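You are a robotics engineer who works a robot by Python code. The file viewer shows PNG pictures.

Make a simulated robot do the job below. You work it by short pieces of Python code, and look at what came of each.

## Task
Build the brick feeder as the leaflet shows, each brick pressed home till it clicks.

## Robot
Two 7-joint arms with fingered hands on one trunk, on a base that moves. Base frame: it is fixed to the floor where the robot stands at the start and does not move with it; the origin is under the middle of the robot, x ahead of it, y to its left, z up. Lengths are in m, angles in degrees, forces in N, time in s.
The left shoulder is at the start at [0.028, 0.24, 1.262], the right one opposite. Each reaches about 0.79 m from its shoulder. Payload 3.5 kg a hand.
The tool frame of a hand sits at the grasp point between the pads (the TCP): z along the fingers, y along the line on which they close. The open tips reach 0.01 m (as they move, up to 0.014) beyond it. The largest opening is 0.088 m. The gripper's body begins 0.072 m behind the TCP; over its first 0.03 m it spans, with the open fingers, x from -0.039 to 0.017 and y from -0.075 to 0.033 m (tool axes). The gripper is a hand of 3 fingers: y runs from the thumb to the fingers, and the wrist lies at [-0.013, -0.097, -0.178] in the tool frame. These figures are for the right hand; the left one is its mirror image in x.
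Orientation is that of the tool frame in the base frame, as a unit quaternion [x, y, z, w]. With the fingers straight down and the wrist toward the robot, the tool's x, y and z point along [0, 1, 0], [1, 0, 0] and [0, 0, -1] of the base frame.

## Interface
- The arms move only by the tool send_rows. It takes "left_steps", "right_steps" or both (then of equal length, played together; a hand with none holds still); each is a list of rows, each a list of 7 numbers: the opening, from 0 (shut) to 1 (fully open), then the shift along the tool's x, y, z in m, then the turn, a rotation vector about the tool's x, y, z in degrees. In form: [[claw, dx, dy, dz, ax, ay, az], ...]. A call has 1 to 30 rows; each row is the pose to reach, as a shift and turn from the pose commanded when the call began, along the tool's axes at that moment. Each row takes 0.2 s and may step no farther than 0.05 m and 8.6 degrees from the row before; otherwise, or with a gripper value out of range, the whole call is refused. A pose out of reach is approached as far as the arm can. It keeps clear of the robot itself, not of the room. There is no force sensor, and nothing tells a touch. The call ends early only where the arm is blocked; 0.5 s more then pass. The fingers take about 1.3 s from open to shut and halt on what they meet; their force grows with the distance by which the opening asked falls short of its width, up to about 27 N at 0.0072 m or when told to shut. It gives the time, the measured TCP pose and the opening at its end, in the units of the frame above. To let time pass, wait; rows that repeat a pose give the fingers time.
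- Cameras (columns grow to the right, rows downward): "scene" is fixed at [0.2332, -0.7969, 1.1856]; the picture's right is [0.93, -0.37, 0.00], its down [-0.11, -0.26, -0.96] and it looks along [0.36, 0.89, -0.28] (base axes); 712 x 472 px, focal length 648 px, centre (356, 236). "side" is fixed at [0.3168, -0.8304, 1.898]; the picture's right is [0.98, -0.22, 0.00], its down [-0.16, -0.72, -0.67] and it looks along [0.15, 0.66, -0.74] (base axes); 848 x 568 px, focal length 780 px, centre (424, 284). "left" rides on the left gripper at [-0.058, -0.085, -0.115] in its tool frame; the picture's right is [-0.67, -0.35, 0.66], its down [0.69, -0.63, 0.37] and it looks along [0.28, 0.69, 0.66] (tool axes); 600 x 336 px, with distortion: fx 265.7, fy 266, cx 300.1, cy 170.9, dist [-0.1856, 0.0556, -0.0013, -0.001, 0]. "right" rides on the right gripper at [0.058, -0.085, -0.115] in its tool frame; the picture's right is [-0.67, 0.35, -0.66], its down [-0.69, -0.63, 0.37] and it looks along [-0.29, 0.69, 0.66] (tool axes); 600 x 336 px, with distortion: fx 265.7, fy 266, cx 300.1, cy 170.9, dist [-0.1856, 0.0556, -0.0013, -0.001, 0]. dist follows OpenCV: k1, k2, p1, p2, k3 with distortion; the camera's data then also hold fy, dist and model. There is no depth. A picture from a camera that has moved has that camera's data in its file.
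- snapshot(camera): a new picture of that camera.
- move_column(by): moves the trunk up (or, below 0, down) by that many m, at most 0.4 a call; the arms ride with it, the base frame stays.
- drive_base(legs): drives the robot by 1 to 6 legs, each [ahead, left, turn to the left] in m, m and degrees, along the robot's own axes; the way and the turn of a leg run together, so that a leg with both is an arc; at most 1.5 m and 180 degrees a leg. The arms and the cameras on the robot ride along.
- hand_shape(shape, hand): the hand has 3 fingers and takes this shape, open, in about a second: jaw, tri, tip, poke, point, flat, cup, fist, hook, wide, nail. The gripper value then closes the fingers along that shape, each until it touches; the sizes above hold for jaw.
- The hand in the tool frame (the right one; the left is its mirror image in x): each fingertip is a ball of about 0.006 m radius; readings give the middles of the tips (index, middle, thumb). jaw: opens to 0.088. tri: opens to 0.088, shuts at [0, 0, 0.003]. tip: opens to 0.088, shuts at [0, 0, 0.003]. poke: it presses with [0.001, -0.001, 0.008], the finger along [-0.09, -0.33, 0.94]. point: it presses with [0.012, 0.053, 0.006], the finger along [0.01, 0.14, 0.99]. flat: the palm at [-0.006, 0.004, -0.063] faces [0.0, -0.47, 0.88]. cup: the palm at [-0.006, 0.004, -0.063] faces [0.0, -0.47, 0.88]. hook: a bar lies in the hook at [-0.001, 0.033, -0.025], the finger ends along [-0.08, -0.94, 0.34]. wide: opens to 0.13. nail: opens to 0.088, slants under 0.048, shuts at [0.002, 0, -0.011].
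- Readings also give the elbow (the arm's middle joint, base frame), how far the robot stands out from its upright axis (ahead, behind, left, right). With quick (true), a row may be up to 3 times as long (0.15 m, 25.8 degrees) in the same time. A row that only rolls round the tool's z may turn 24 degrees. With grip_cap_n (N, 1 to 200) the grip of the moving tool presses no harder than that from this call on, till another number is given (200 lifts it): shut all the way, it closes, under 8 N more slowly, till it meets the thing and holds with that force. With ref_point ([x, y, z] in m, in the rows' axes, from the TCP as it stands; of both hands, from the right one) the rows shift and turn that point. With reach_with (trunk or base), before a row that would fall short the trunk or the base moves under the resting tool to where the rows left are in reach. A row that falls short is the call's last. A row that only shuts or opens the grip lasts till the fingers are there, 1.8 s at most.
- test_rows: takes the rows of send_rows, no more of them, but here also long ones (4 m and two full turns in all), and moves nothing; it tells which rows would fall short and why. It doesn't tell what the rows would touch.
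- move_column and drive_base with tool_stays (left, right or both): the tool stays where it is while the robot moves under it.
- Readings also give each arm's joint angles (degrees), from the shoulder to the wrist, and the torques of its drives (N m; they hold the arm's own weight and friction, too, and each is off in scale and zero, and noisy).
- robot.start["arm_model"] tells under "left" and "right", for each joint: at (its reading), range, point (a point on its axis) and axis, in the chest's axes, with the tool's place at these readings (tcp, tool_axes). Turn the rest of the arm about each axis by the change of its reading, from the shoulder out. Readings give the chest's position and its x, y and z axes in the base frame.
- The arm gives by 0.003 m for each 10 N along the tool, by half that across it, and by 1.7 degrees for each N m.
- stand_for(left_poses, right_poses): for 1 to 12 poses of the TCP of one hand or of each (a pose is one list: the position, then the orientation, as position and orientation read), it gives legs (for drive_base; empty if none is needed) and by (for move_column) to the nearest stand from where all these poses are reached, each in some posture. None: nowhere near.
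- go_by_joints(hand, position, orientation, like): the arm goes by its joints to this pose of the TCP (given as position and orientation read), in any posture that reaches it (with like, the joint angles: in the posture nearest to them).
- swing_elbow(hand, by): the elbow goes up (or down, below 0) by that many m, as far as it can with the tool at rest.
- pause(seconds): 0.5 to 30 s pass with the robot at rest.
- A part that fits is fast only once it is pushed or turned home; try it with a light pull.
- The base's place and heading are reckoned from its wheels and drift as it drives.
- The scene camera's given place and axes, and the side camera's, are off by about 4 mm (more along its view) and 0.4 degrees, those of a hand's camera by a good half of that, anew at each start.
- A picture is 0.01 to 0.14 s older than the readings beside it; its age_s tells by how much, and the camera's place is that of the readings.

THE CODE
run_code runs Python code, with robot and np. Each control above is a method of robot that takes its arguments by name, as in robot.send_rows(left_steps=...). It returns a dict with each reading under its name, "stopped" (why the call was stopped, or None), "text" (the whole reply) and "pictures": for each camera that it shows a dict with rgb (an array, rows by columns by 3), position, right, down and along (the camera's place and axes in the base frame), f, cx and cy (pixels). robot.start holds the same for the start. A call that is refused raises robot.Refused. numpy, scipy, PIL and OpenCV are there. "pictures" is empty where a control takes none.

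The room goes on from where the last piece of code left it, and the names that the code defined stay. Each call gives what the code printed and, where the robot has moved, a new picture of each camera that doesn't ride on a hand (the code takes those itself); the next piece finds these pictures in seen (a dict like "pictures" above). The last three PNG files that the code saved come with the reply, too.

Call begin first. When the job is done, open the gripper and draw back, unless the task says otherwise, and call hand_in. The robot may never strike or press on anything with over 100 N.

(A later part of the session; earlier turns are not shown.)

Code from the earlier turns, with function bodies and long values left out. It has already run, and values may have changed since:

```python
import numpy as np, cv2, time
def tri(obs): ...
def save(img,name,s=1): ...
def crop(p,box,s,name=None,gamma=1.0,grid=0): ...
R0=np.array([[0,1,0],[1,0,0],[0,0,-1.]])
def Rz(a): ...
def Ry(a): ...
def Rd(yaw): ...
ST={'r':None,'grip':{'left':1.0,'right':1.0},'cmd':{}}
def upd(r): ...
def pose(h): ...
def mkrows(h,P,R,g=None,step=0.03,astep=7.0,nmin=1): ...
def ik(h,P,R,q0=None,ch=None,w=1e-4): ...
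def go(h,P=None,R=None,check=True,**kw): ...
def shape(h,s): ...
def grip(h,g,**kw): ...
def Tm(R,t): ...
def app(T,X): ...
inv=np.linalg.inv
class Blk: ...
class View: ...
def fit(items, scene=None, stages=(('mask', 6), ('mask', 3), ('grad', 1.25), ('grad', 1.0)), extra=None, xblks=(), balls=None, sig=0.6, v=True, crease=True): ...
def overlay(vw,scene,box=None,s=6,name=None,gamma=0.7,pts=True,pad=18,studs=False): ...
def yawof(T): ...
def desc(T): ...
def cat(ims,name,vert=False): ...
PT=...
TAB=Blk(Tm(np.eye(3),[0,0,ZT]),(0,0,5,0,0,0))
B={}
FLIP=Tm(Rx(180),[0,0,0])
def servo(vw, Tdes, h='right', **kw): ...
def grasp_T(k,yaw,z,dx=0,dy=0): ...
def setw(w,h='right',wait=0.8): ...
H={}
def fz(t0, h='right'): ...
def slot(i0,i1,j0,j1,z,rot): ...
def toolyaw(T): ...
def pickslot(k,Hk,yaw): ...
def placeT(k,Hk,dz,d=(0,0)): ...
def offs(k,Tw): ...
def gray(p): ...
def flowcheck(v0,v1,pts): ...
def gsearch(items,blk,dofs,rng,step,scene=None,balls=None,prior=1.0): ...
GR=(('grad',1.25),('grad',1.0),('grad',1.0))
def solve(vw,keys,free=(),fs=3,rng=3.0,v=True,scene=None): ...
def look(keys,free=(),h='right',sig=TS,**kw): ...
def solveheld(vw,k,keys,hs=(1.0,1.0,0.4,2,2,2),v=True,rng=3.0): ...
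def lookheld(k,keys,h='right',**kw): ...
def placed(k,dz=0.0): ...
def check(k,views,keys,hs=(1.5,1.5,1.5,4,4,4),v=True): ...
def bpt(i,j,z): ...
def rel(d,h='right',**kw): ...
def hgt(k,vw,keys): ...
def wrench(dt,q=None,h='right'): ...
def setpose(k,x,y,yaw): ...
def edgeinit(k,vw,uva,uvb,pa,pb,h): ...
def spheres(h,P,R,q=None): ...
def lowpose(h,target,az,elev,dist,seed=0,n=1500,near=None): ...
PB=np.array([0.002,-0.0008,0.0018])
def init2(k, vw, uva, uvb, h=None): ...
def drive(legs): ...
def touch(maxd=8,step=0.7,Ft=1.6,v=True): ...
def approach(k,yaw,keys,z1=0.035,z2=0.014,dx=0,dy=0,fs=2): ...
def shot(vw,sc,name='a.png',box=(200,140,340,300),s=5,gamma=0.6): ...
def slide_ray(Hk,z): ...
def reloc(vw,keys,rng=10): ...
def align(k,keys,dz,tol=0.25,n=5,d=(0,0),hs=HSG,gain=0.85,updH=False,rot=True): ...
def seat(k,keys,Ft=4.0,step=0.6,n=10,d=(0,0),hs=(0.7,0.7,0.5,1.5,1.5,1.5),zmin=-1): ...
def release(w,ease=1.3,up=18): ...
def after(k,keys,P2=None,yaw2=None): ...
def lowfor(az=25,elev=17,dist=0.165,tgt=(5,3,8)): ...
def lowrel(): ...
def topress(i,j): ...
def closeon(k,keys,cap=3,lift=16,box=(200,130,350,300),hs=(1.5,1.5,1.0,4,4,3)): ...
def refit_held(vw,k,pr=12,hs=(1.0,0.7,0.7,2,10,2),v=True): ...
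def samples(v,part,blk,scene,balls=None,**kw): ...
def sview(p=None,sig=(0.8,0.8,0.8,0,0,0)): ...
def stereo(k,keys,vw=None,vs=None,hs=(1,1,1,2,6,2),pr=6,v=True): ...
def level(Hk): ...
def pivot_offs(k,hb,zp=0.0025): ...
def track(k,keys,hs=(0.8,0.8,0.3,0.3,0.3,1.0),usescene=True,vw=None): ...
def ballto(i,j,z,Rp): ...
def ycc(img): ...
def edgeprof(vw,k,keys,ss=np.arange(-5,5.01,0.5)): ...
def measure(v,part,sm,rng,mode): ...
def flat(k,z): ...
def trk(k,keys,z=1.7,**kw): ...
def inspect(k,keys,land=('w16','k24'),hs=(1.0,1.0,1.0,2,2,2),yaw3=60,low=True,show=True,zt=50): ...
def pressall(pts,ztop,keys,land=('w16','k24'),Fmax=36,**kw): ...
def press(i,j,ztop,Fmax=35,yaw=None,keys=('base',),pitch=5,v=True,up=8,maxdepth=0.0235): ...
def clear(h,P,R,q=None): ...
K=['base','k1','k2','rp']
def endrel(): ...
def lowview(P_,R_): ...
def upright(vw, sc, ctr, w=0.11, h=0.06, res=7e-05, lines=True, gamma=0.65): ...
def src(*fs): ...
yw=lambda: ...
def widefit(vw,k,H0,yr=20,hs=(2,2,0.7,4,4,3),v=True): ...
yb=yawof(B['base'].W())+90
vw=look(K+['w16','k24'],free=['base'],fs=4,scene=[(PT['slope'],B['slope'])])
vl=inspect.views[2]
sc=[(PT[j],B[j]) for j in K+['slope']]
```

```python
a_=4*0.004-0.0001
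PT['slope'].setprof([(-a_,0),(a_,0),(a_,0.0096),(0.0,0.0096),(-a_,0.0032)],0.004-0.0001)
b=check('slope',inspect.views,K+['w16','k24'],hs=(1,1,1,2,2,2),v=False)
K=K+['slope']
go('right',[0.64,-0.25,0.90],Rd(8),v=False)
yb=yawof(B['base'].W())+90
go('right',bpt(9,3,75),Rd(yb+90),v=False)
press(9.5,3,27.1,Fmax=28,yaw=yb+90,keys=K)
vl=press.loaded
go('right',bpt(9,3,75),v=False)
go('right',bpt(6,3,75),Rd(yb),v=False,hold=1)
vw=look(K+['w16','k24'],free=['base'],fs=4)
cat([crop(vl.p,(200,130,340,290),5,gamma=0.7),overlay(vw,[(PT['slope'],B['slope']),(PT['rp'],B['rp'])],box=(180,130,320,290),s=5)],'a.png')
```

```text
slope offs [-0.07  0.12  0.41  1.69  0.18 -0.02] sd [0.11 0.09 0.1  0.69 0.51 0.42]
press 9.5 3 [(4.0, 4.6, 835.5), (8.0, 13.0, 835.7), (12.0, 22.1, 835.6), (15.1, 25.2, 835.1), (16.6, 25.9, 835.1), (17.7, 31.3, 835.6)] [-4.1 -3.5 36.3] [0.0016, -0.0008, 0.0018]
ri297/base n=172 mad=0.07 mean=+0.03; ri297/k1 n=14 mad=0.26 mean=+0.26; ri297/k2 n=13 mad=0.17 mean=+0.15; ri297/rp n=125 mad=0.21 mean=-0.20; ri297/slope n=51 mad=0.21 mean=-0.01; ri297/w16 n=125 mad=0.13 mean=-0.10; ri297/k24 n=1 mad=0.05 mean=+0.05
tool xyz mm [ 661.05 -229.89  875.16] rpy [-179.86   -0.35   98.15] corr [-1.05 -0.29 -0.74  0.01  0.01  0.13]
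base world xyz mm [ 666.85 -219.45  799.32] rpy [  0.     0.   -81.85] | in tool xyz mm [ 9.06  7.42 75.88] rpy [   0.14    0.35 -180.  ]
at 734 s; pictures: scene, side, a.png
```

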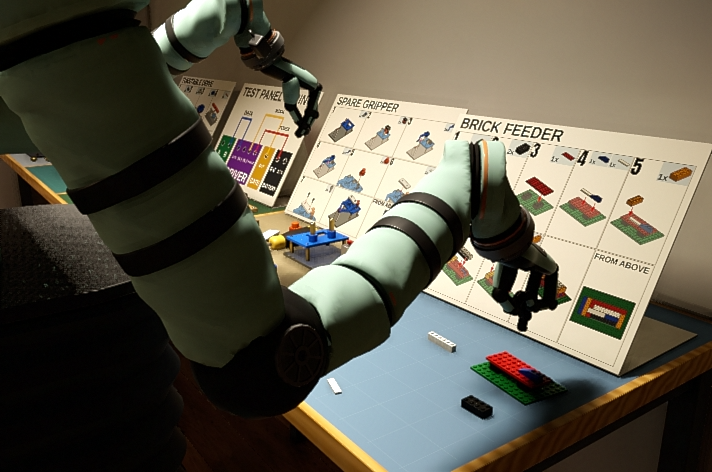

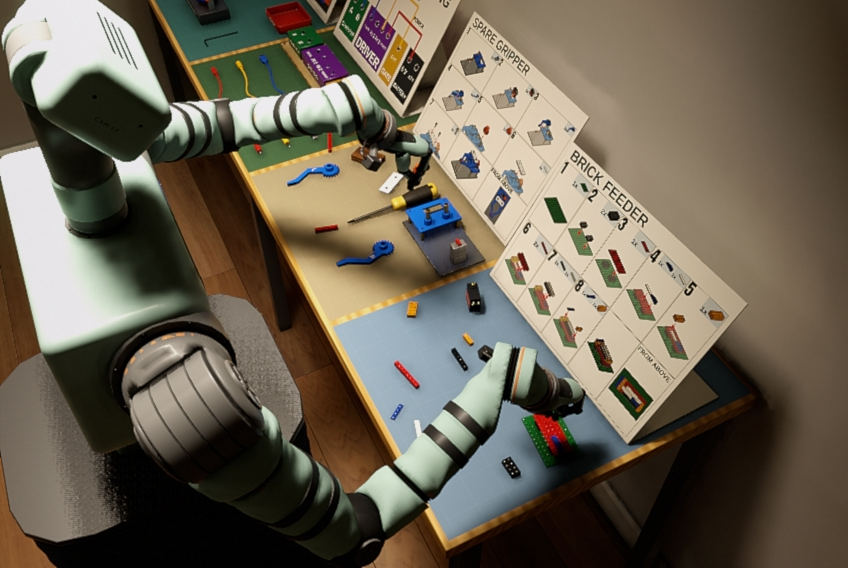

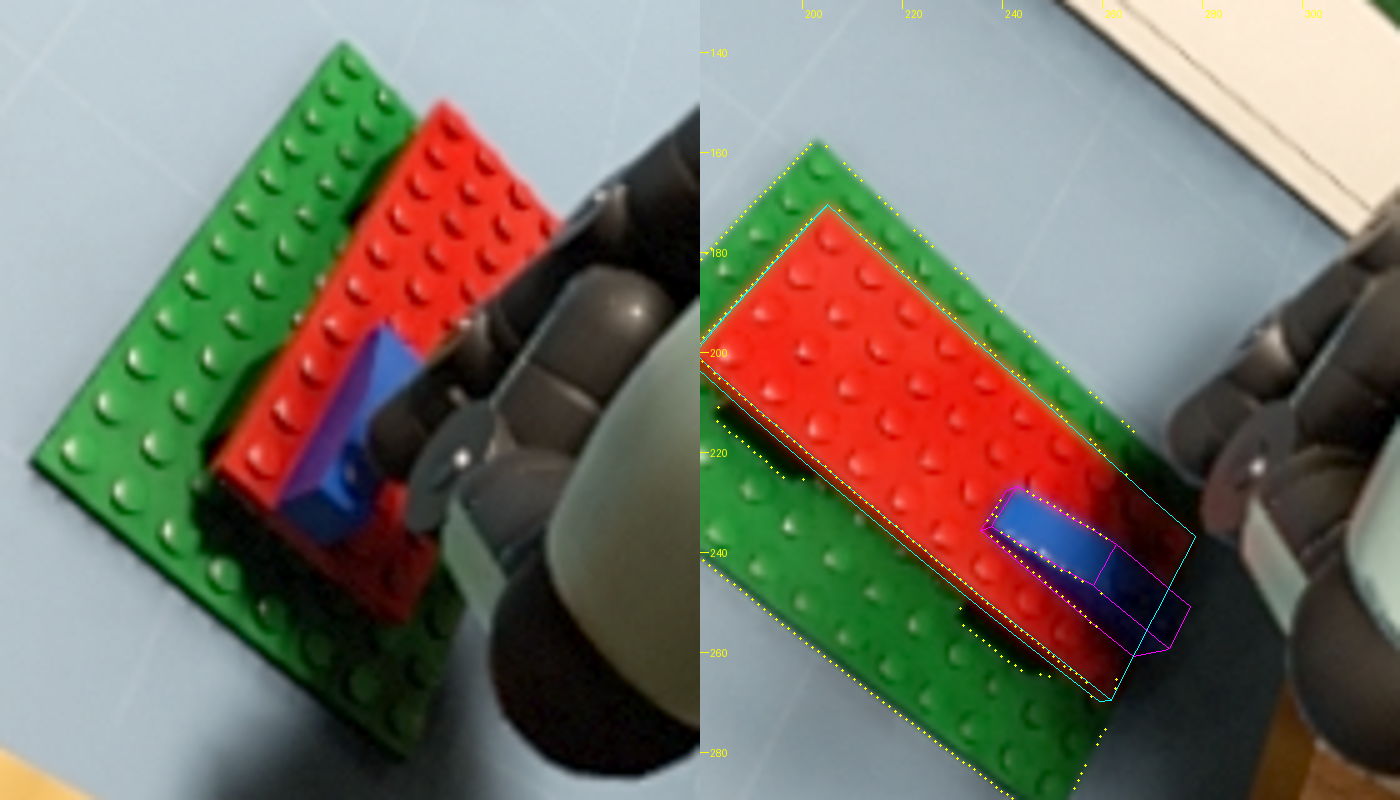

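```python
go('right',[0.55,-0.19,0.89],Rd(3),v=False)
shape('right','nail'); upd(robot.pause(seconds=0.5)); setw(0.018); 
yw=lambda:yawof(B['tile'].W())+90
Tg=grasp_T('tile',yw(),0.06,-0.002,0)
go('right',Tg[:3,3],Tg[:3,:3],hold=1); print(clear('right',*pose('right'),ST['r']['right_joint angles']),ST['r']['right_elbow'])
KS=['tile','bp','r1','k16','w16']
vw=look(KS,free=['tile'],fs=2)
save(vw.p['rgb'],'b.png',2)
vw=approach('tile',yw,KS,z1=0.022,z2=0.003,dx=-0.002)
vw=look(KS,free=['tile'],fs=0.7); print(ST['r']['right_grip_width'],ST['r']['right_fingertips'])
shot(vw,[(PT['tile'],B['tile'])],'a.png',box=(220,150,340,290),s=6)
```

```text
grip right 0.0188 [[0.0016, 0.0147, -0.0095], [-0.0068, -0.0028, -0.0388], [0.0026, -0.0161, -0.0113]] None
0.0187 [[0.0021, 0.0152, -0.0108], [-0.0068, -0.0028, -0.0388], [0.0026, -0.0161, -0.0113]]
right pos [ 0.4604 -0.1658  0.8623] err mm [ 1.1 -1.7  3. ] rot err [-0.17 -0.16  0.13] w 0.0187 q [2.7, 11.1, -41.7, 119.8, 14.0, -114.5, 94.5] stopped None
[0.0483 0.252  0.1307] [0.2285, -0.4145, 0.9574]
ri298/tile n=61 mad=0.11 mean=-0.09; ri298/bp n=71 mad=0.04 mean=-0.00; ri298/r1 n=190 mad=0.20 mean=+0.12; ri298/k16 n=89 mad=0.20 mean=+0.20; ri298/w16 n=68 mad=0.18 mean=+0.14
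tool xyz mm [ 459.01 -164.74  862.61] rpy [-179.91    0.09   87.8 ] corr [-1.39  1.06  0.31  0.07  0.25 -0.09]
tile world xyz mm [ 459.42 -162.52  799.32] rpy [  0.     0.   -91.74] | in tool xyz mm [ 2.34  0.41 63.29] rpy [  0.09  -0.09 179.55]
ri299/tile n=69 mad=0.12 mean=-0.05; ri299/bp n=110 mad=0.13 mean=+0.02; ri299/r1 n=229 mad=0.24 mean=+0.14; ri299/k16 n=100 mad=0.23 mean=+0.22; ri299/w16 n=74 mad=0.21 mean=+0.15
tool xyz mm [ 460.12 -165.83  823.93] rpy [-179.94    0.14   87.79] corr [-0.88  0.17  0.73  0.03  0.22 -0.1 ]
tile world xyz mm [ 459.45 -162.44  799.32] rpy [  0.     0.   -91.84] | in tool xyz mm [ 3.42 -0.77 24.6 ] rpy [  0.06  -0.14 179.63]
ri300/tile n=58 mad=0.10 mean=+0.01; ri300/bp n=128 mad=0.19 mean=+0.01; ri300/r1 n=251 mad=0.26 mean=+0.26; ri300/k16 n=60 mad=0.15 mean=+0.15; ri300/w16 n=77 mad=0.19 mean=+0.16
tool xyz mm [ 458.33 -163.98  802.65] rpy [-179.95    0.24   88.28] corr [-1.47  0.02  1.15  0.08  0.05 -0.1 ]
tile world xyz mm [ 459.46 -162.52  799.32] rpy [  0.     0.   -91.87] | in tool xyz mm [1.51 1.09 3.32] rpy [   0.05   -0.24 -179.85]
ri301/tile n=62 mad=0.10 mean=+0.02; ri301/bp n=128 mad=0.17 mean=+0.03; ri301/r1 n=252 mad=0.26 mean=+0.26; ri301/k16 n=64 mad=0.25 mean=+0.24; ri301/w16 n=76 mad=0.22 mean=+0.09
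tool xyz mm [ 459.11 -164.43  801.67] rpy [179.89  -0.25  88.34] corr [-1.39 -1.13  1.67  0.01  0.13 -0.12]
tile world xyz mm [ 459.44 -162.41  799.32] rpy [  0.     0.   -91.95] | in tool xyz mm [2.02 0.27 2.36] rpy [  -0.11    0.25 -179.7 ]
0.0187 [[0.0021, 0.0152, -0.0108], [-0.0068, -0.0028, -0.0388], [0.0026, -0.0161, -0.0113]]
at 745 s; pictures: scene, side, b.png, a.png
```

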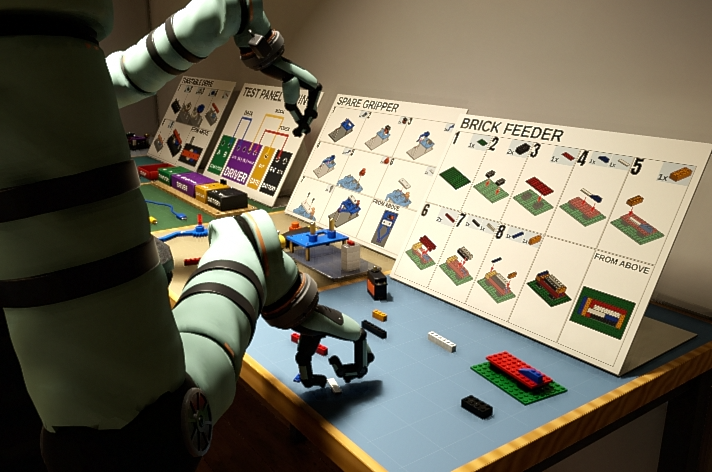

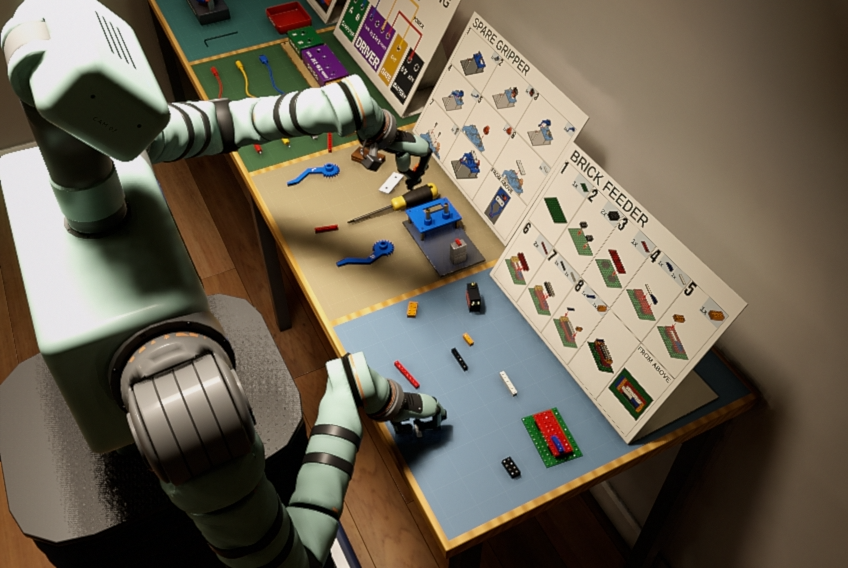

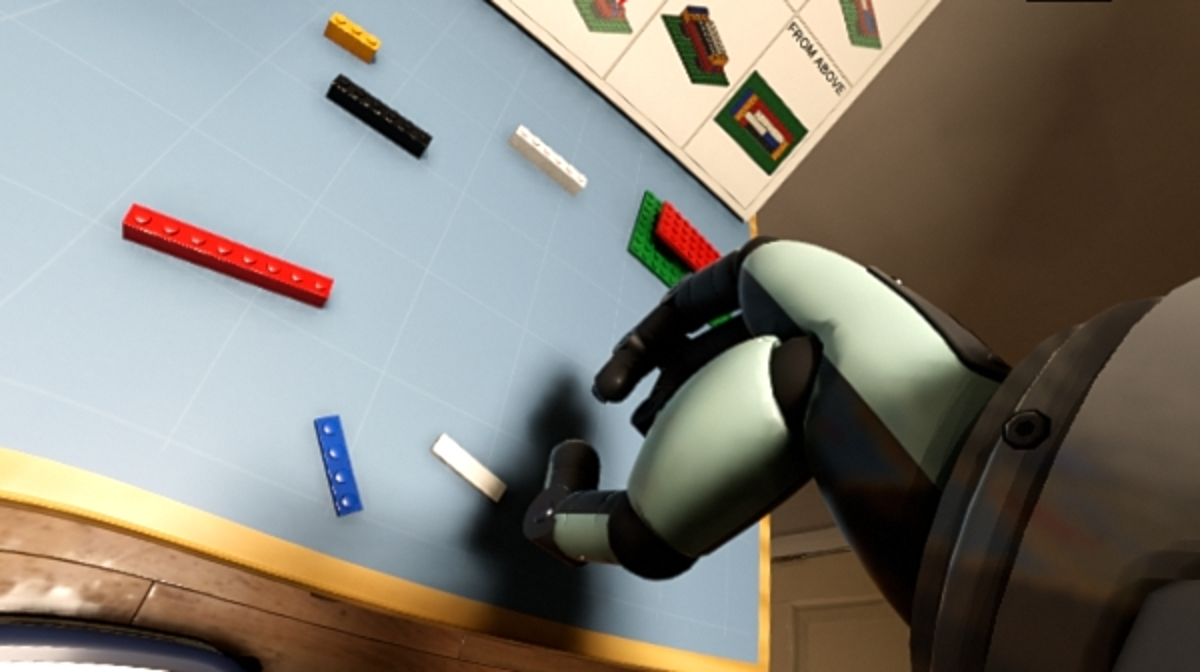

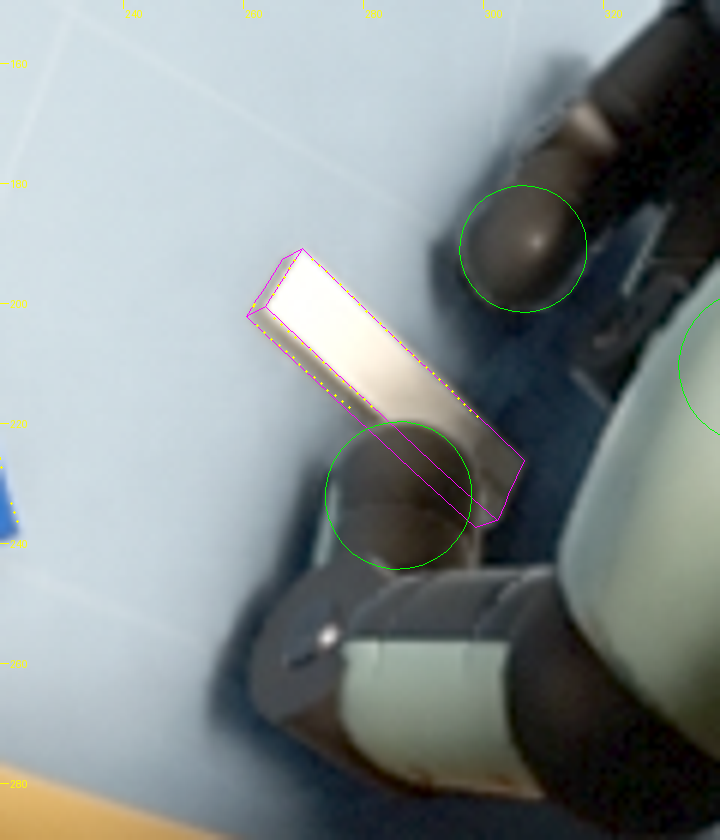

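```python
rel([0,0,-3.0],step=0.002,hold=1)
touch(maxd=5,step=0.6,Ft=1.3)
v1,v2,hb=closeon('tile',KS,cap=5,lift=16,box=(225,155,335,275),hs=(1.5,1.5,1.2,5,5,4))
```

```text
touch [(798.0, 0.1), (796.7, 0.2), (796.7, -0.1), (796.0, -0.4), (795.5, 0.1), (795.0, 3.0)]
grip right 0.0102 [[0.0025, 0.0086, -0.0116], [-0.0068, -0.0028, -0.0388], [0.002, -0.0115, -0.0115]] None
0.0053 [[0.0032, 0.0048, -0.011], [-0.0067, -0.0035, -0.0423], [0.0021, -0.0125, -0.0122]]
ri302/tile n=46 mad=0.14 mean=-0.01; ri302/bp n=133 mad=0.17 mean=+0.02; ri302/r1 n=262 mad=0.28 mean=+0.28; ri302/k16 n=45 mad=0.24 mean=+0.24; ri302/w16 n=76 mad=0.28 mean=+0.24
tool xyz mm [ 458.84 -164.7   795.03] rpy [179.9   -0.34  88.3 ] corr [-0.86  0.1   1.03 -0.07  0.14 -0.16]
tile world xyz mm [ 456.21 -161.81  799.32] rpy [  0.     0.   -91.47] | in tool xyz mm [ 2.83 -2.7  -4.27] rpy [ -0.1    0.33 179.77]
ri303/bp n=121 mad=0.15 mean=+0.05; ri303/r1 n=241 mad=0.25 mean=+0.16; ri303/k16 n=81 mad=0.19 mean=+0.18; ri303/w16 n=77 mad=0.21 mean=+0.15; ri303/tile n=41 mad=0.13 mean=+0.10
tool xyz mm [ 459.23 -164.57  810.98] rpy [179.97  -0.29  88.33] corr [-1.27 -0.47 -0.52 -0.11  0.21 -0.13] 
held xyz mm [ 2.61 -3.45 -3.34] rpy [ -0.39   5.71 175.63] d [-0.22 -0.75  0.94  0.08 -5.39 -4.13] sd [0.41 0.73 0.95 2.03 3.47 2.34]
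0.0022 [[0.0036, 0.0054, -0.0096], [-0.0071, -0.0023, -0.0478], [0.0019, -0.0112, -0.0113]]
at 752 s; pictures: scene, side, a.png
```

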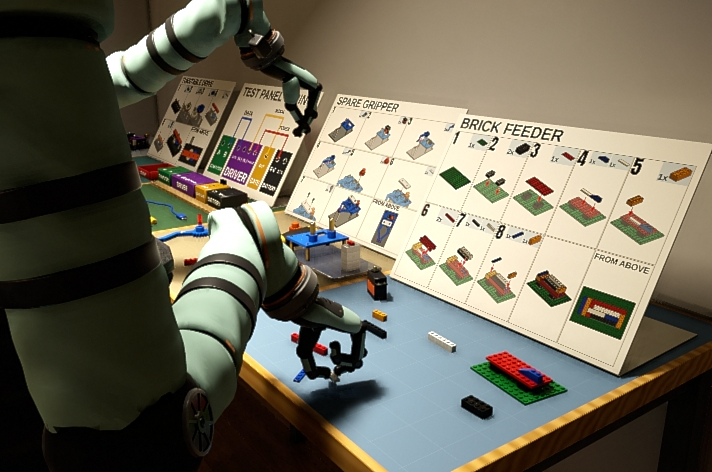

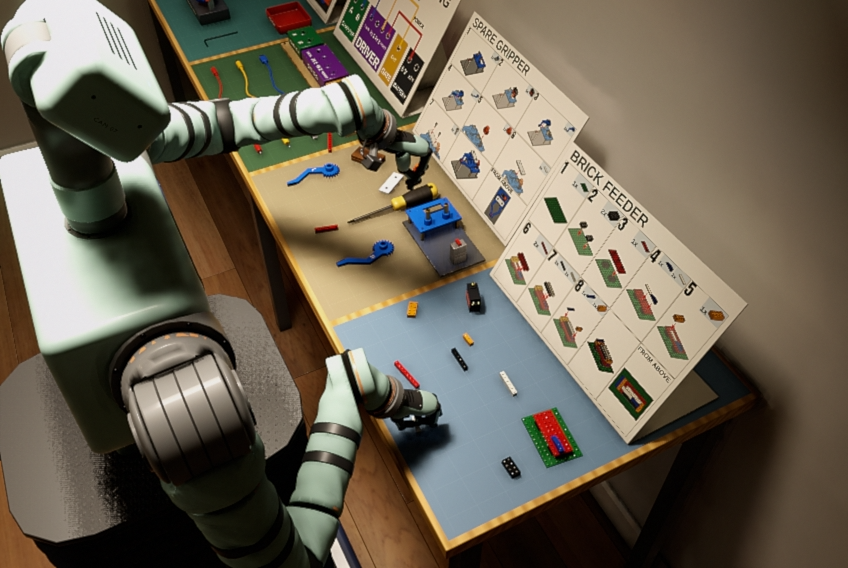

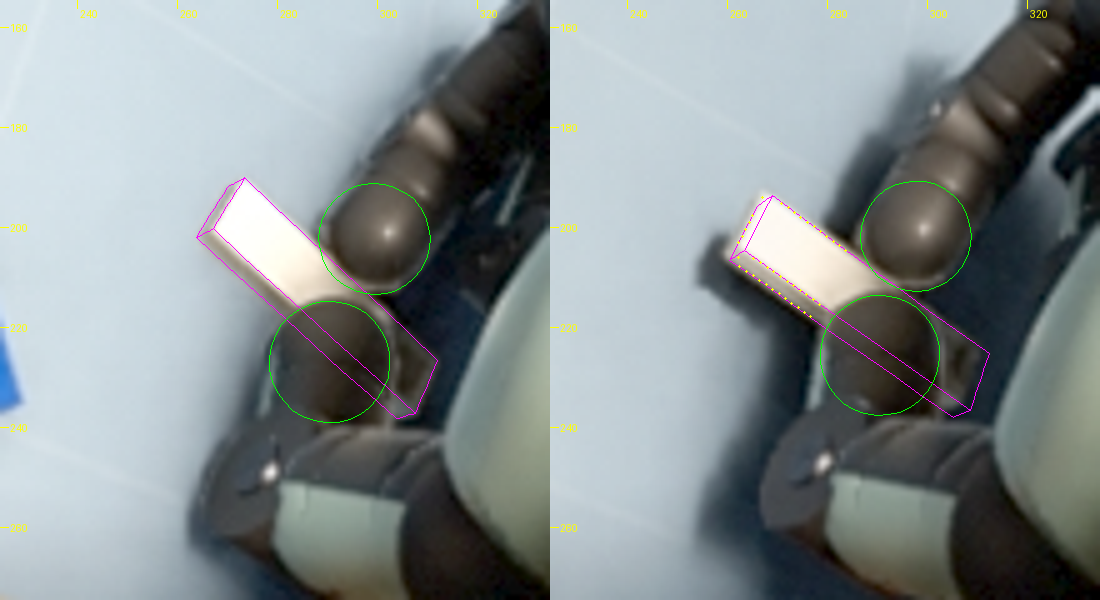

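```python
H['tile']=hb.T()
rel([0,0,45],step=0.008)
print(pickslot('tile',level(H['tile']),8))
T=placeT('tile',level(H['tile']),35); print(desc(T))
go('right',[0.56,-0.18,0.86],T[:3,:3],step=0.015,v=False)
go('right',T[:3,3]+[0,0,0.01],T[:3,:3],step=0.015,hold=1); print(ST['r']['right_elbow'])
vw=look(K+['w16'])
servo(vw,placeT('tile',level(H['tile']),16),step=0.006,hold=2)
vw,vs,hb=stereo('tile',K,pr=14,hs=(1,1,1,3,10,3)); print(offs('tile',hb.W()))
cat([overlay(vw,[(PT['tile'],hb),(PT['slope'],B['slope'])],box=(235,165,335,265),s=8),overlay(vs,[(PT['tile'],hb),(PT['rp'],B['rp'])],s=9)],'a.png')
```

```text
0
xyz mm [ 665.37 -214.48  846.98] rpy [-180.      0.     93.78]
right pos [ 0.6639 -0.2155  0.8571] err mm [-1.5 -1.   0.1] rot err [-0.08  0.08 -0.21] w 0.0003 q [26.4, 26.2, -29.3, 91.7, 32.8, -87.5, 74.7] stopped None
[0.3749, -0.4474, 1.0178]
ri304/base n=148 mad=0.05 mean=-0.01; ri304/k1 n=18 mad=0.30 mean=+0.22; ri304/k2 n=4 mad=0.22 mean=+0.17; ri304/rp n=130 mad=0.36 mean=+0.00; ri304/w16 n=147 mad=0.05 mean=-0.02
tool xyz mm [ 663.6  -216.43  857.38] rpy [-179.95    0.03   93.46] corr [-0.3  -0.93  0.28  0.06 -0.03 -0.11]
right pos [ 0.6666 -0.2134  0.8296] err mm [-0.5 -0.9  2. ] rot err [-0.2   0.2   0.04] w 0.0003 q [26.4, 25.4, -31.5, 86.3, 29.2, -80.7, 73.3] stopped None
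ri305/base n=228 mad=0.19 mean=-0.05; ri305/k1 n=22 mad=0.18 mean=+0.16; ri305/rp n=132 mad=0.27 mean=-0.01; sc306/base n=68 mad=0.09 mean=-0.04; sc306/k1 n=1 mad=0.22 mean=+0.22; sc306/rp n=45 mad=0.14 mean=+0.13; sc306/slope n=4 mad=0.09 mean=-0.09; sc306/tile n=5 mad=0.09 mean=-0.07
held xyz mm [ 2.59 -3.57 -3.14] rpy [ -0.09   3.19 175.78] [1.   0.91 0.77 2.98 5.12 2.96]
[-0.5109 -0.1584 16.0385 -0.1308 -3.2822  0.1105]
at 760 s; pictures: scene, side, a.png
```

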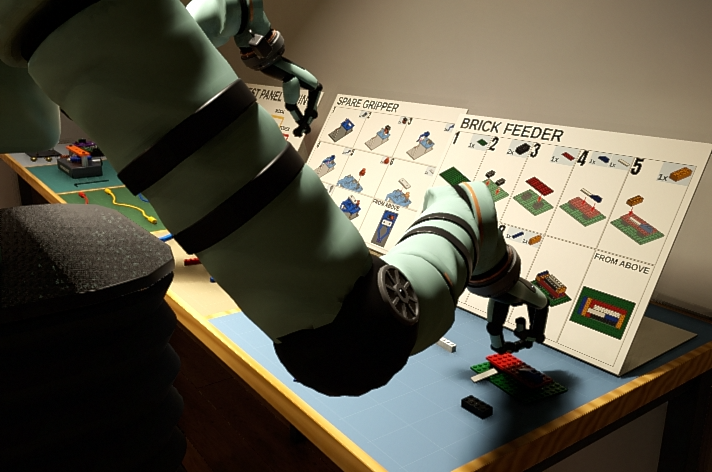

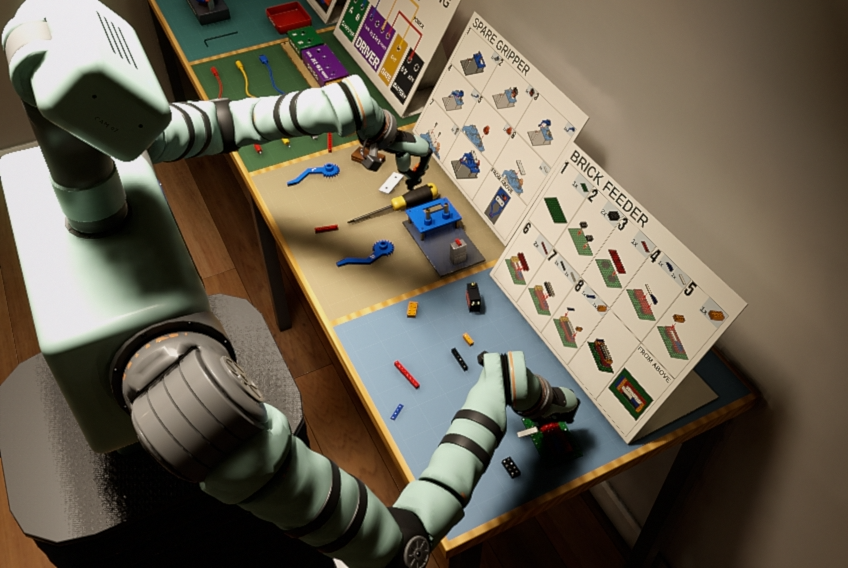

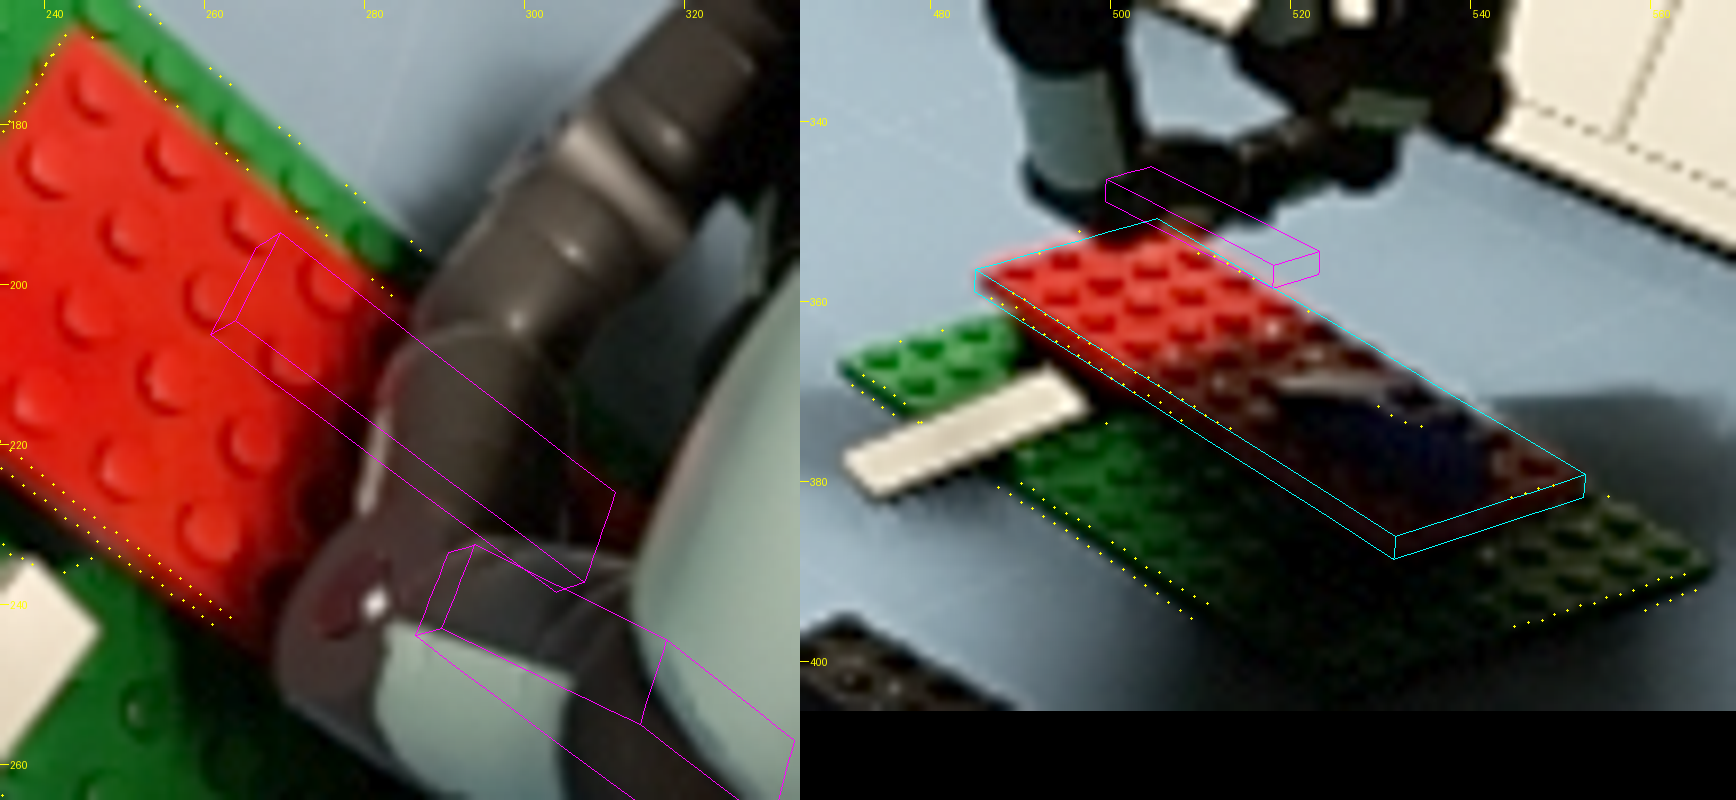

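```python
rel([0,0,35],step=0.01,hold=1)
c0=bpt(3,0,5)
yb=yawof(B['base'].W())+90
go('right',c0+[0,0,0.05]+Rd(yb)@np.array([-0.03,-0.012,0]),Rd(yb),hold=2,v=False)
va=look(K+['w16','k24'],free=['base'],fs=2)
vs=sview()
go('right',c0+[0,0,0.05]+Rd(yb+70)@np.array([-0.03,-0.015,0]),Rd(yb+70),hold=2,v=False)
vb=look(K+['w16','k24'])
cat([crop(va.p,(160,150,300,290),6,grid=20),crop(vb.p,(160,150,300,290),6,grid=20)],'a.png')
crop(vs.p,(455,345,545,405),12,'b.png',gamma=0.7,grid=10)
```

```text
ri307/base n=160 mad=0.10 mean=+0.02; ri307/k1 n=13 mad=0.18 mean=+0.14; ri307/k2 n=9 mad=0.46 mean=-0.01; ri307/rp n=140 mad=0.23 mean=+0.02; ri307/slope n=28 mad=0.20 mean=+0.17; ri307/w16 n=121 mad=0.17 mean=-0.12; ri307/k24 n=91 mad=0.05 mean=+0.01
tool xyz mm [ 626.98 -235.26  855.97] rpy [-179.97   -0.01   97.88] corr [-2.42  0.14 -0.33  0.09 -0.05 -0.15]
base world xyz mm [ 666.98 -219.54  799.32] rpy [  0.     0.   -81.85] | in tool xyz mm [10.09 41.81 56.63] rpy [  0.03   0.01 179.73]
ri309/base n=140 mad=0.11 mean=-0.03; ri309/k1 n=13 mad=0.25 mean=-0.09; ri309/k2 n=17 mad=0.19 mean=+0.13; ri309/rp n=126 mad=0.37 mean=-0.21; ri309/slope n=76 mad=0.33 mean=+0.26; ri309/w16 n=51 mad=0.10 mean=+0.07; ri309/k24 n=6 mad=0.70 mean=+0.70
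tool xyz mm [ 661.35 -225.93  854.61] rpy [179.88  -0.02 168.18] corr [-1.85 -0.13 -2.39  0.14  0.11 -0.11]
at 765 s; pictures: scene, side, a.png, b.png
```

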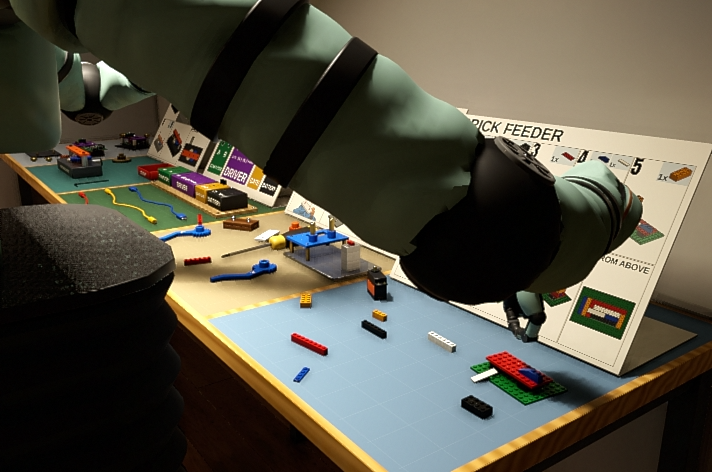

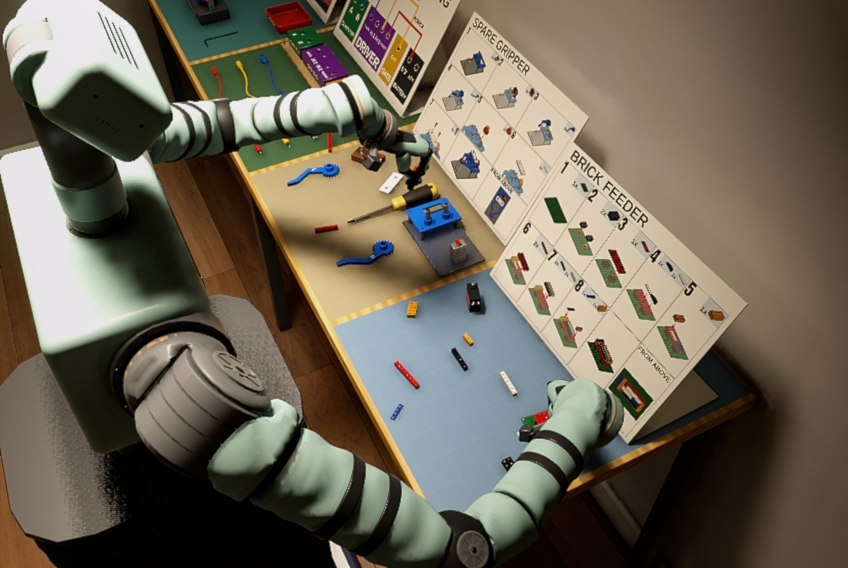

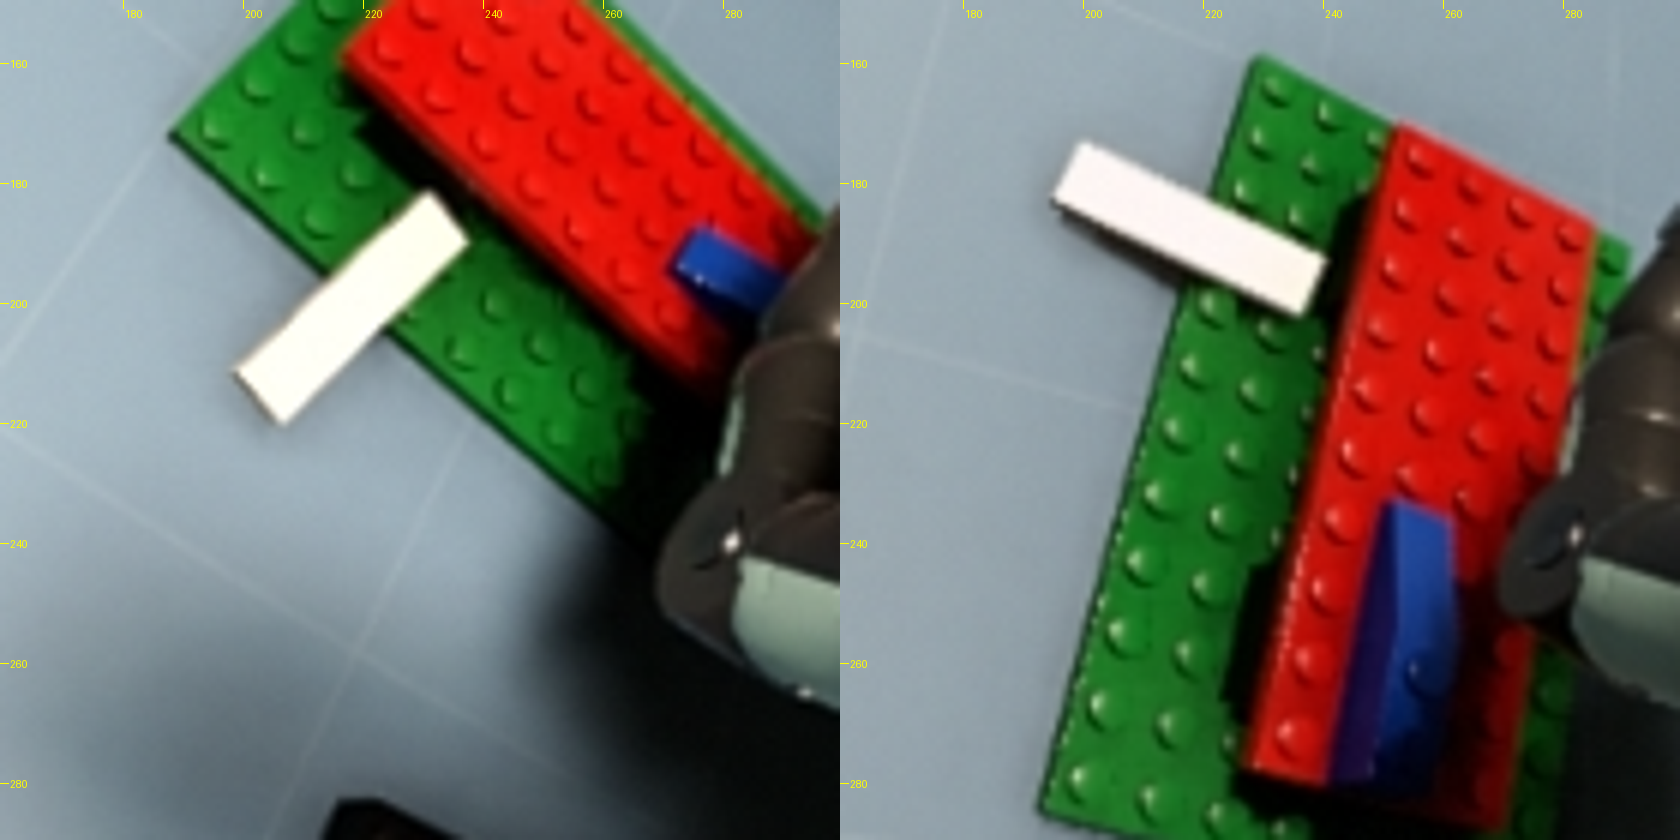

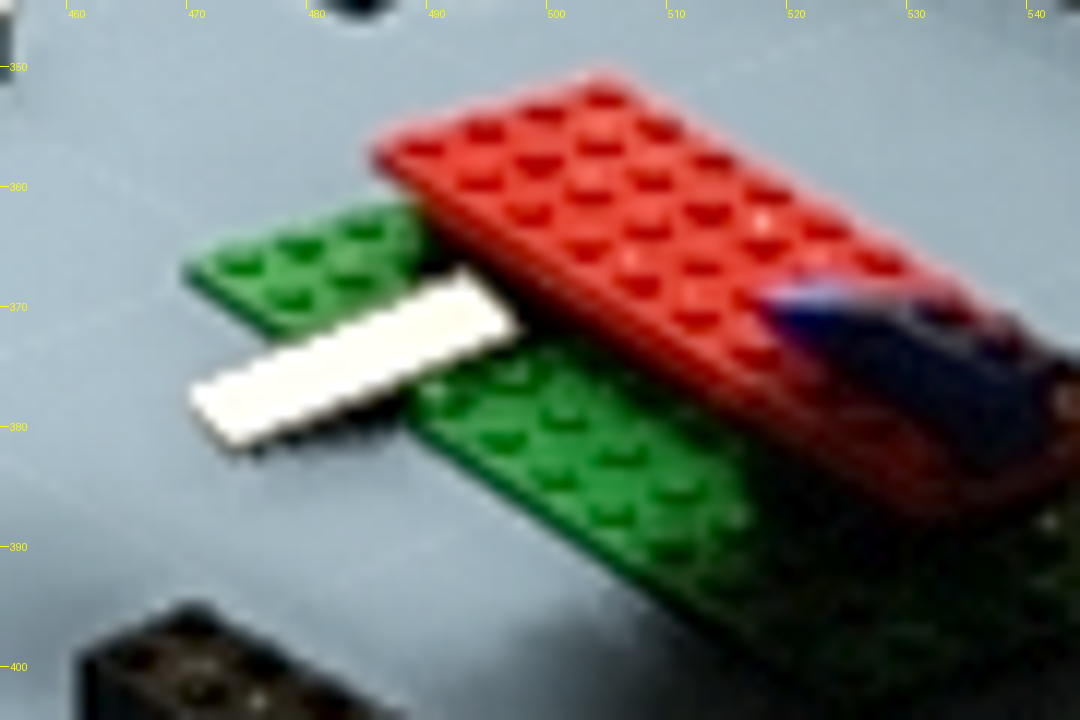

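```python
pa,pb=va.pic(),vb.pic()
# top corners: outer-left, outer-right, inner-right, inner-left (as seen in va)
A_=[(198.5,211.5),(206.3,220),(237,189.5),(231,181)]; B_=[(200,172.5),(194.5,182.5),(236,201.5),(240,192.5)]
Xs=[]
for a,b in zip(A_,B_):
    X,e=tri([(pa,a),(pb,b)]); Xs.append(X); print(np.round(app(inv(B['base'].W()),X)*1000,1),e)
Xs=np.array(Xs); ex=(Xs[2]+Xs[3]-Xs[0]-Xs[1]); ex/=np.linalg.norm(ex); ey=np.cross([0,0,1],ex); ey/=np.linalg.norm(ey); ez=np.cross(ex,ey)
Tt=Tm(np.c_[ex,ey,ez],Xs.mean(0)-ez*0.0032)
b=Blk(inv(B['base'].W())@Tt,(1,1,1,4,4,3),parent=B['base'])
items=[(v_,PT[j],B[j]) for v_ in (va,vb) for j in K]+[(v_,PT['tile'],b) for v_ in (va,vb)]
fit(items,stages=(('grad',2.0),)+GR); print(desc(b.T()),b.sd, desc(b.W()))
B['tile']=Blk(b.T(),parent=B['base'])
cat([overlay(v_,[(PT['tile'],b)],s=10) for v_ in (va,vb)],'a.png')
```

```text
[-24.7 -50.1   4.4] [array([ 0.1, -0.3]), array([-0.3, -0. ])]
[-16.7 -50.7   3. ] [array([-0. ,  0.1]), array([0.1, 0. ])]
[-13.4 -19.9   9.3] [array([-0.1,  0.1]), array([ 0.1, -0. ])]
[-20.9 -18.8  10.3] [array([-0.2,  0.3]), array([ 0.4, -0. ])]
ri307/base n=156 mad=0.09 mean=+0.02; ri307/k1 n=12 mad=0.18 mean=+0.16; ri307/k2 n=9 mad=0.48 mean=+0.06; ri307/rp n=140 mad=0.24 mean=+0.04; ri307/slope n=28 mad=0.18 mean=+0.16; ri309/base n=140 mad=0.11 mean=-0.04; ri309/k1 n=8 mad=0.20 mean=+0.07; ri309/k2 n=17 mad=0.21 mean=+0.12; ri309/rp n=127 mad=0.38 mean=-0.21; ri309/slope n=75 mad=0.31 mean=+0.24; ri307/tile n=90 mad=0.17 mean=+0.09; ri309/tile n=64 mad=0.26 mean=-0.26
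xyz mm [-18.74 -34.31   4.1 ] rpy [  2.74 -10.41  83.54] [0.1277 0.1702 0.2444 0.9678 1.9237 0.5081] xyz mm [ 630.36 -205.84  803.42] rpy [  2.74 -10.41   1.69]
at 765 s; pictures: a.png
```

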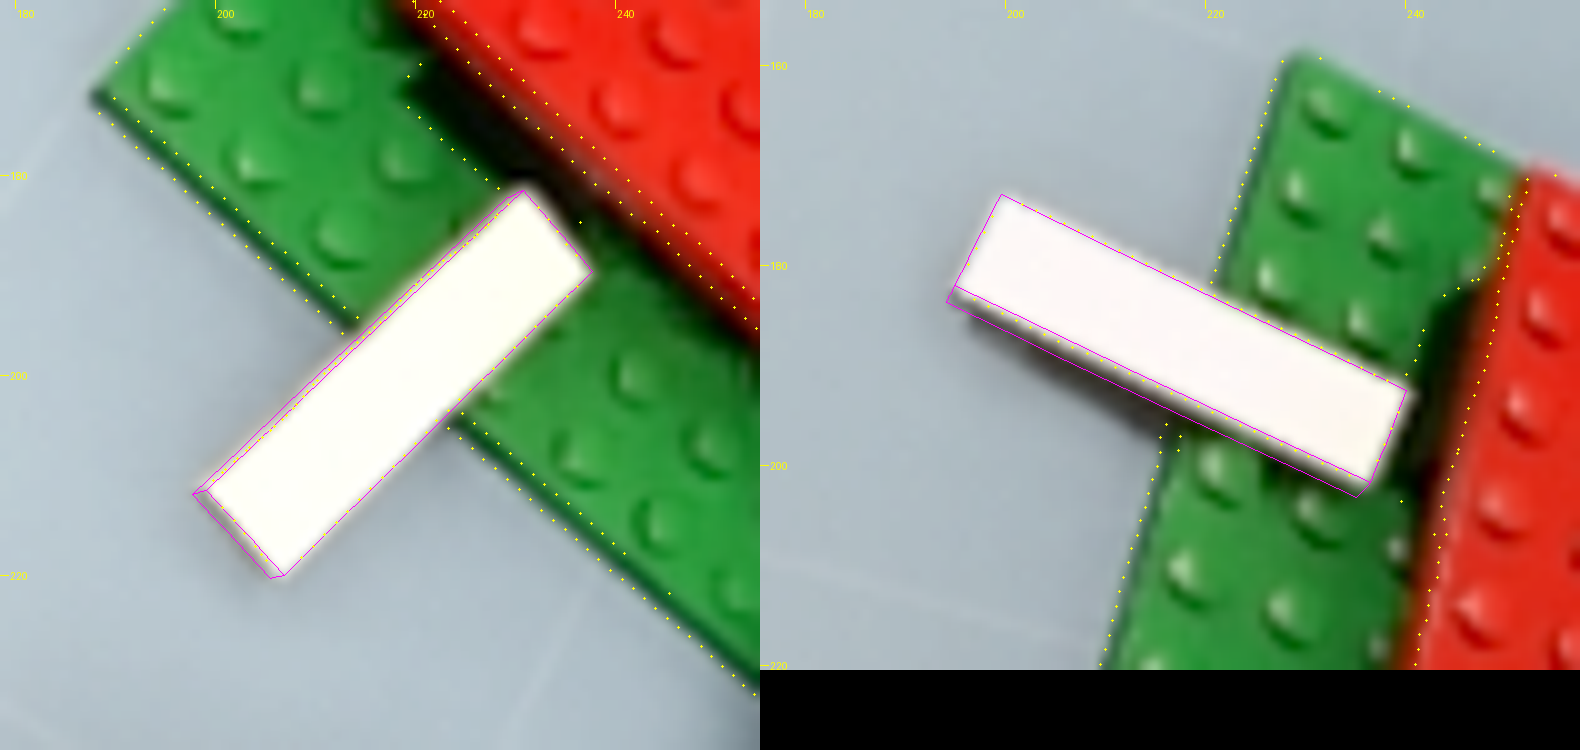

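```python
Tt=B['tile'].W(); ex=Tt[:3,0].copy(); ex[2]=np.linalg.norm(ex[:2])*np.tan(np.radians(11.5)); ex/=np.linalg.norm(ex)
ey=np.cross([0,0,1],ex); ey/=np.linalg.norm(ey); ez=np.cross(ex,ey)
Rg=np.c_[-ex,np.cross(-ez,-ex),-ez]
pg=Tt[:3,3]-ex*0.0058; pg[2]=TAB.W()[2,3]
print(app(inv(B['base'].W()),pg)*1000)
NP=np.array([0.0023,-0.0005,-0.0043])
Tg=lambda h:Tm(Rg,pg+[0,0,h]-Rg@NP)
grip('right',0.018/0.088,grip_cap_n=5); r=upd(robot.pause(seconds=1.0)); print(r['right_grip_width'],r['right_fingertips'])
go('right',Tg(0.05)[:3,3],Rg,hold=1); print(clear('right',*pose('right'),ST['r']['right_joint angles']))
KT=K+['tile','k24','w16']
vw=look(KT); servo(vw,Tg(0.022),step=0.008,hold=1,v=False)
vw=look(KT); servo(vw,Tg(0.009),step=0.005,hold=1,v=False)
vw=look(KT); print(desc(inv(vw.tool.W())@B['tile'].W()@FLIP), (vw.tool.W()[:3,3]-Tg(0.009)[:3,3])*1000)
shot(vw,[(PT['tile'],B['tile']),(PT['base'],B['base'])],'a.png',box=(220,140,350,290),s=6)
```

```text
[-19.3834 -39.9592   0.    ]
grip right 0.0179 [[0.0017, 0.0151, -0.0112], [-0.0063, -0.0028, -0.0397], [0.0024, -0.0165, -0.0113]] None
0.018 [[0.0017, 0.0151, -0.0112], [-0.0063, -0.0028, -0.0397], [0.0024, -0.0165, -0.0113]]
right pos [ 0.6279 -0.2054  0.8474] err mm [0.1 0.  1.8] rot err [-0.16 -0.09 -0.09] w 0.018 q [32.8, 43.5, -42.1, 85.9, 88.8, -58.5, -37.5] stopped None
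[ 0.0334  0.1252 -0.0047]
ri310/base n=157 mad=0.07 mean=-0.01; ri310/k1 n=1 mad=0.22 mean=-0.22; ri310/rp n=21 mad=0.29 mean=+0.14; ri310/slope n=11 mad=0.72 mean=-0.62; ri310/tile n=58 mad=0.21 mean=-0.09; ri310/k24 n=132 mad=0.10 mean=+0.05; ri310/w16 n=47 mad=0.18 mean=-0.12
tool xyz mm [ 625.99 -206.73  848.36] rpy [-179.9    11.59 -178.63] corr [-1.91 -1.33  0.96  0.06  0.   -0.24]
ri311/base n=16 mad=0.06 mean=-0.06; ri311/k1 n=3 mad=0.45 mean=+0.45; ri311/rp n=7 mad=0.61 mean=+0.61; ri311/slope n=15 mad=0.69 mean=-0.69; ri311/tile n=36 mad=0.16 mean=-0.14; ri311/k24 n=152 mad=0.11 mean=+0.07; ri311/w16 n=60 mad=0.21 mean=+0.15
tool xyz mm [ 627.95 -206.18  816.63] rpy [-179.95   11.27 -178.16] corr [-1.75 -1.58 -0.17  0.04  0.09 -0.23]
ri312/k2 n=1 mad=0.99 mean=+0.99; ri312/rp n=6 mad=0.75 mean=+0.75; ri312/tile n=28 mad=0.20 mean=-0.17; ri312/k24 n=170 mad=0.12 mean=+0.08; ri312/w16 n=59 mad=0.24 mean=+0.20
tool xyz mm [ 627.14 -205.67  804.98] rpy [-179.96   11.37 -178.17] corr [-1.76 -1.37  1.48  0.05 -0.01 -0.24]
xyz mm [-2.84 -0.27  2.17] rpy [   2.75   -0.96 -179.86] [-0.632  -0.2504  0.4188]
at 770 s; pictures: scene, side, a.png
```

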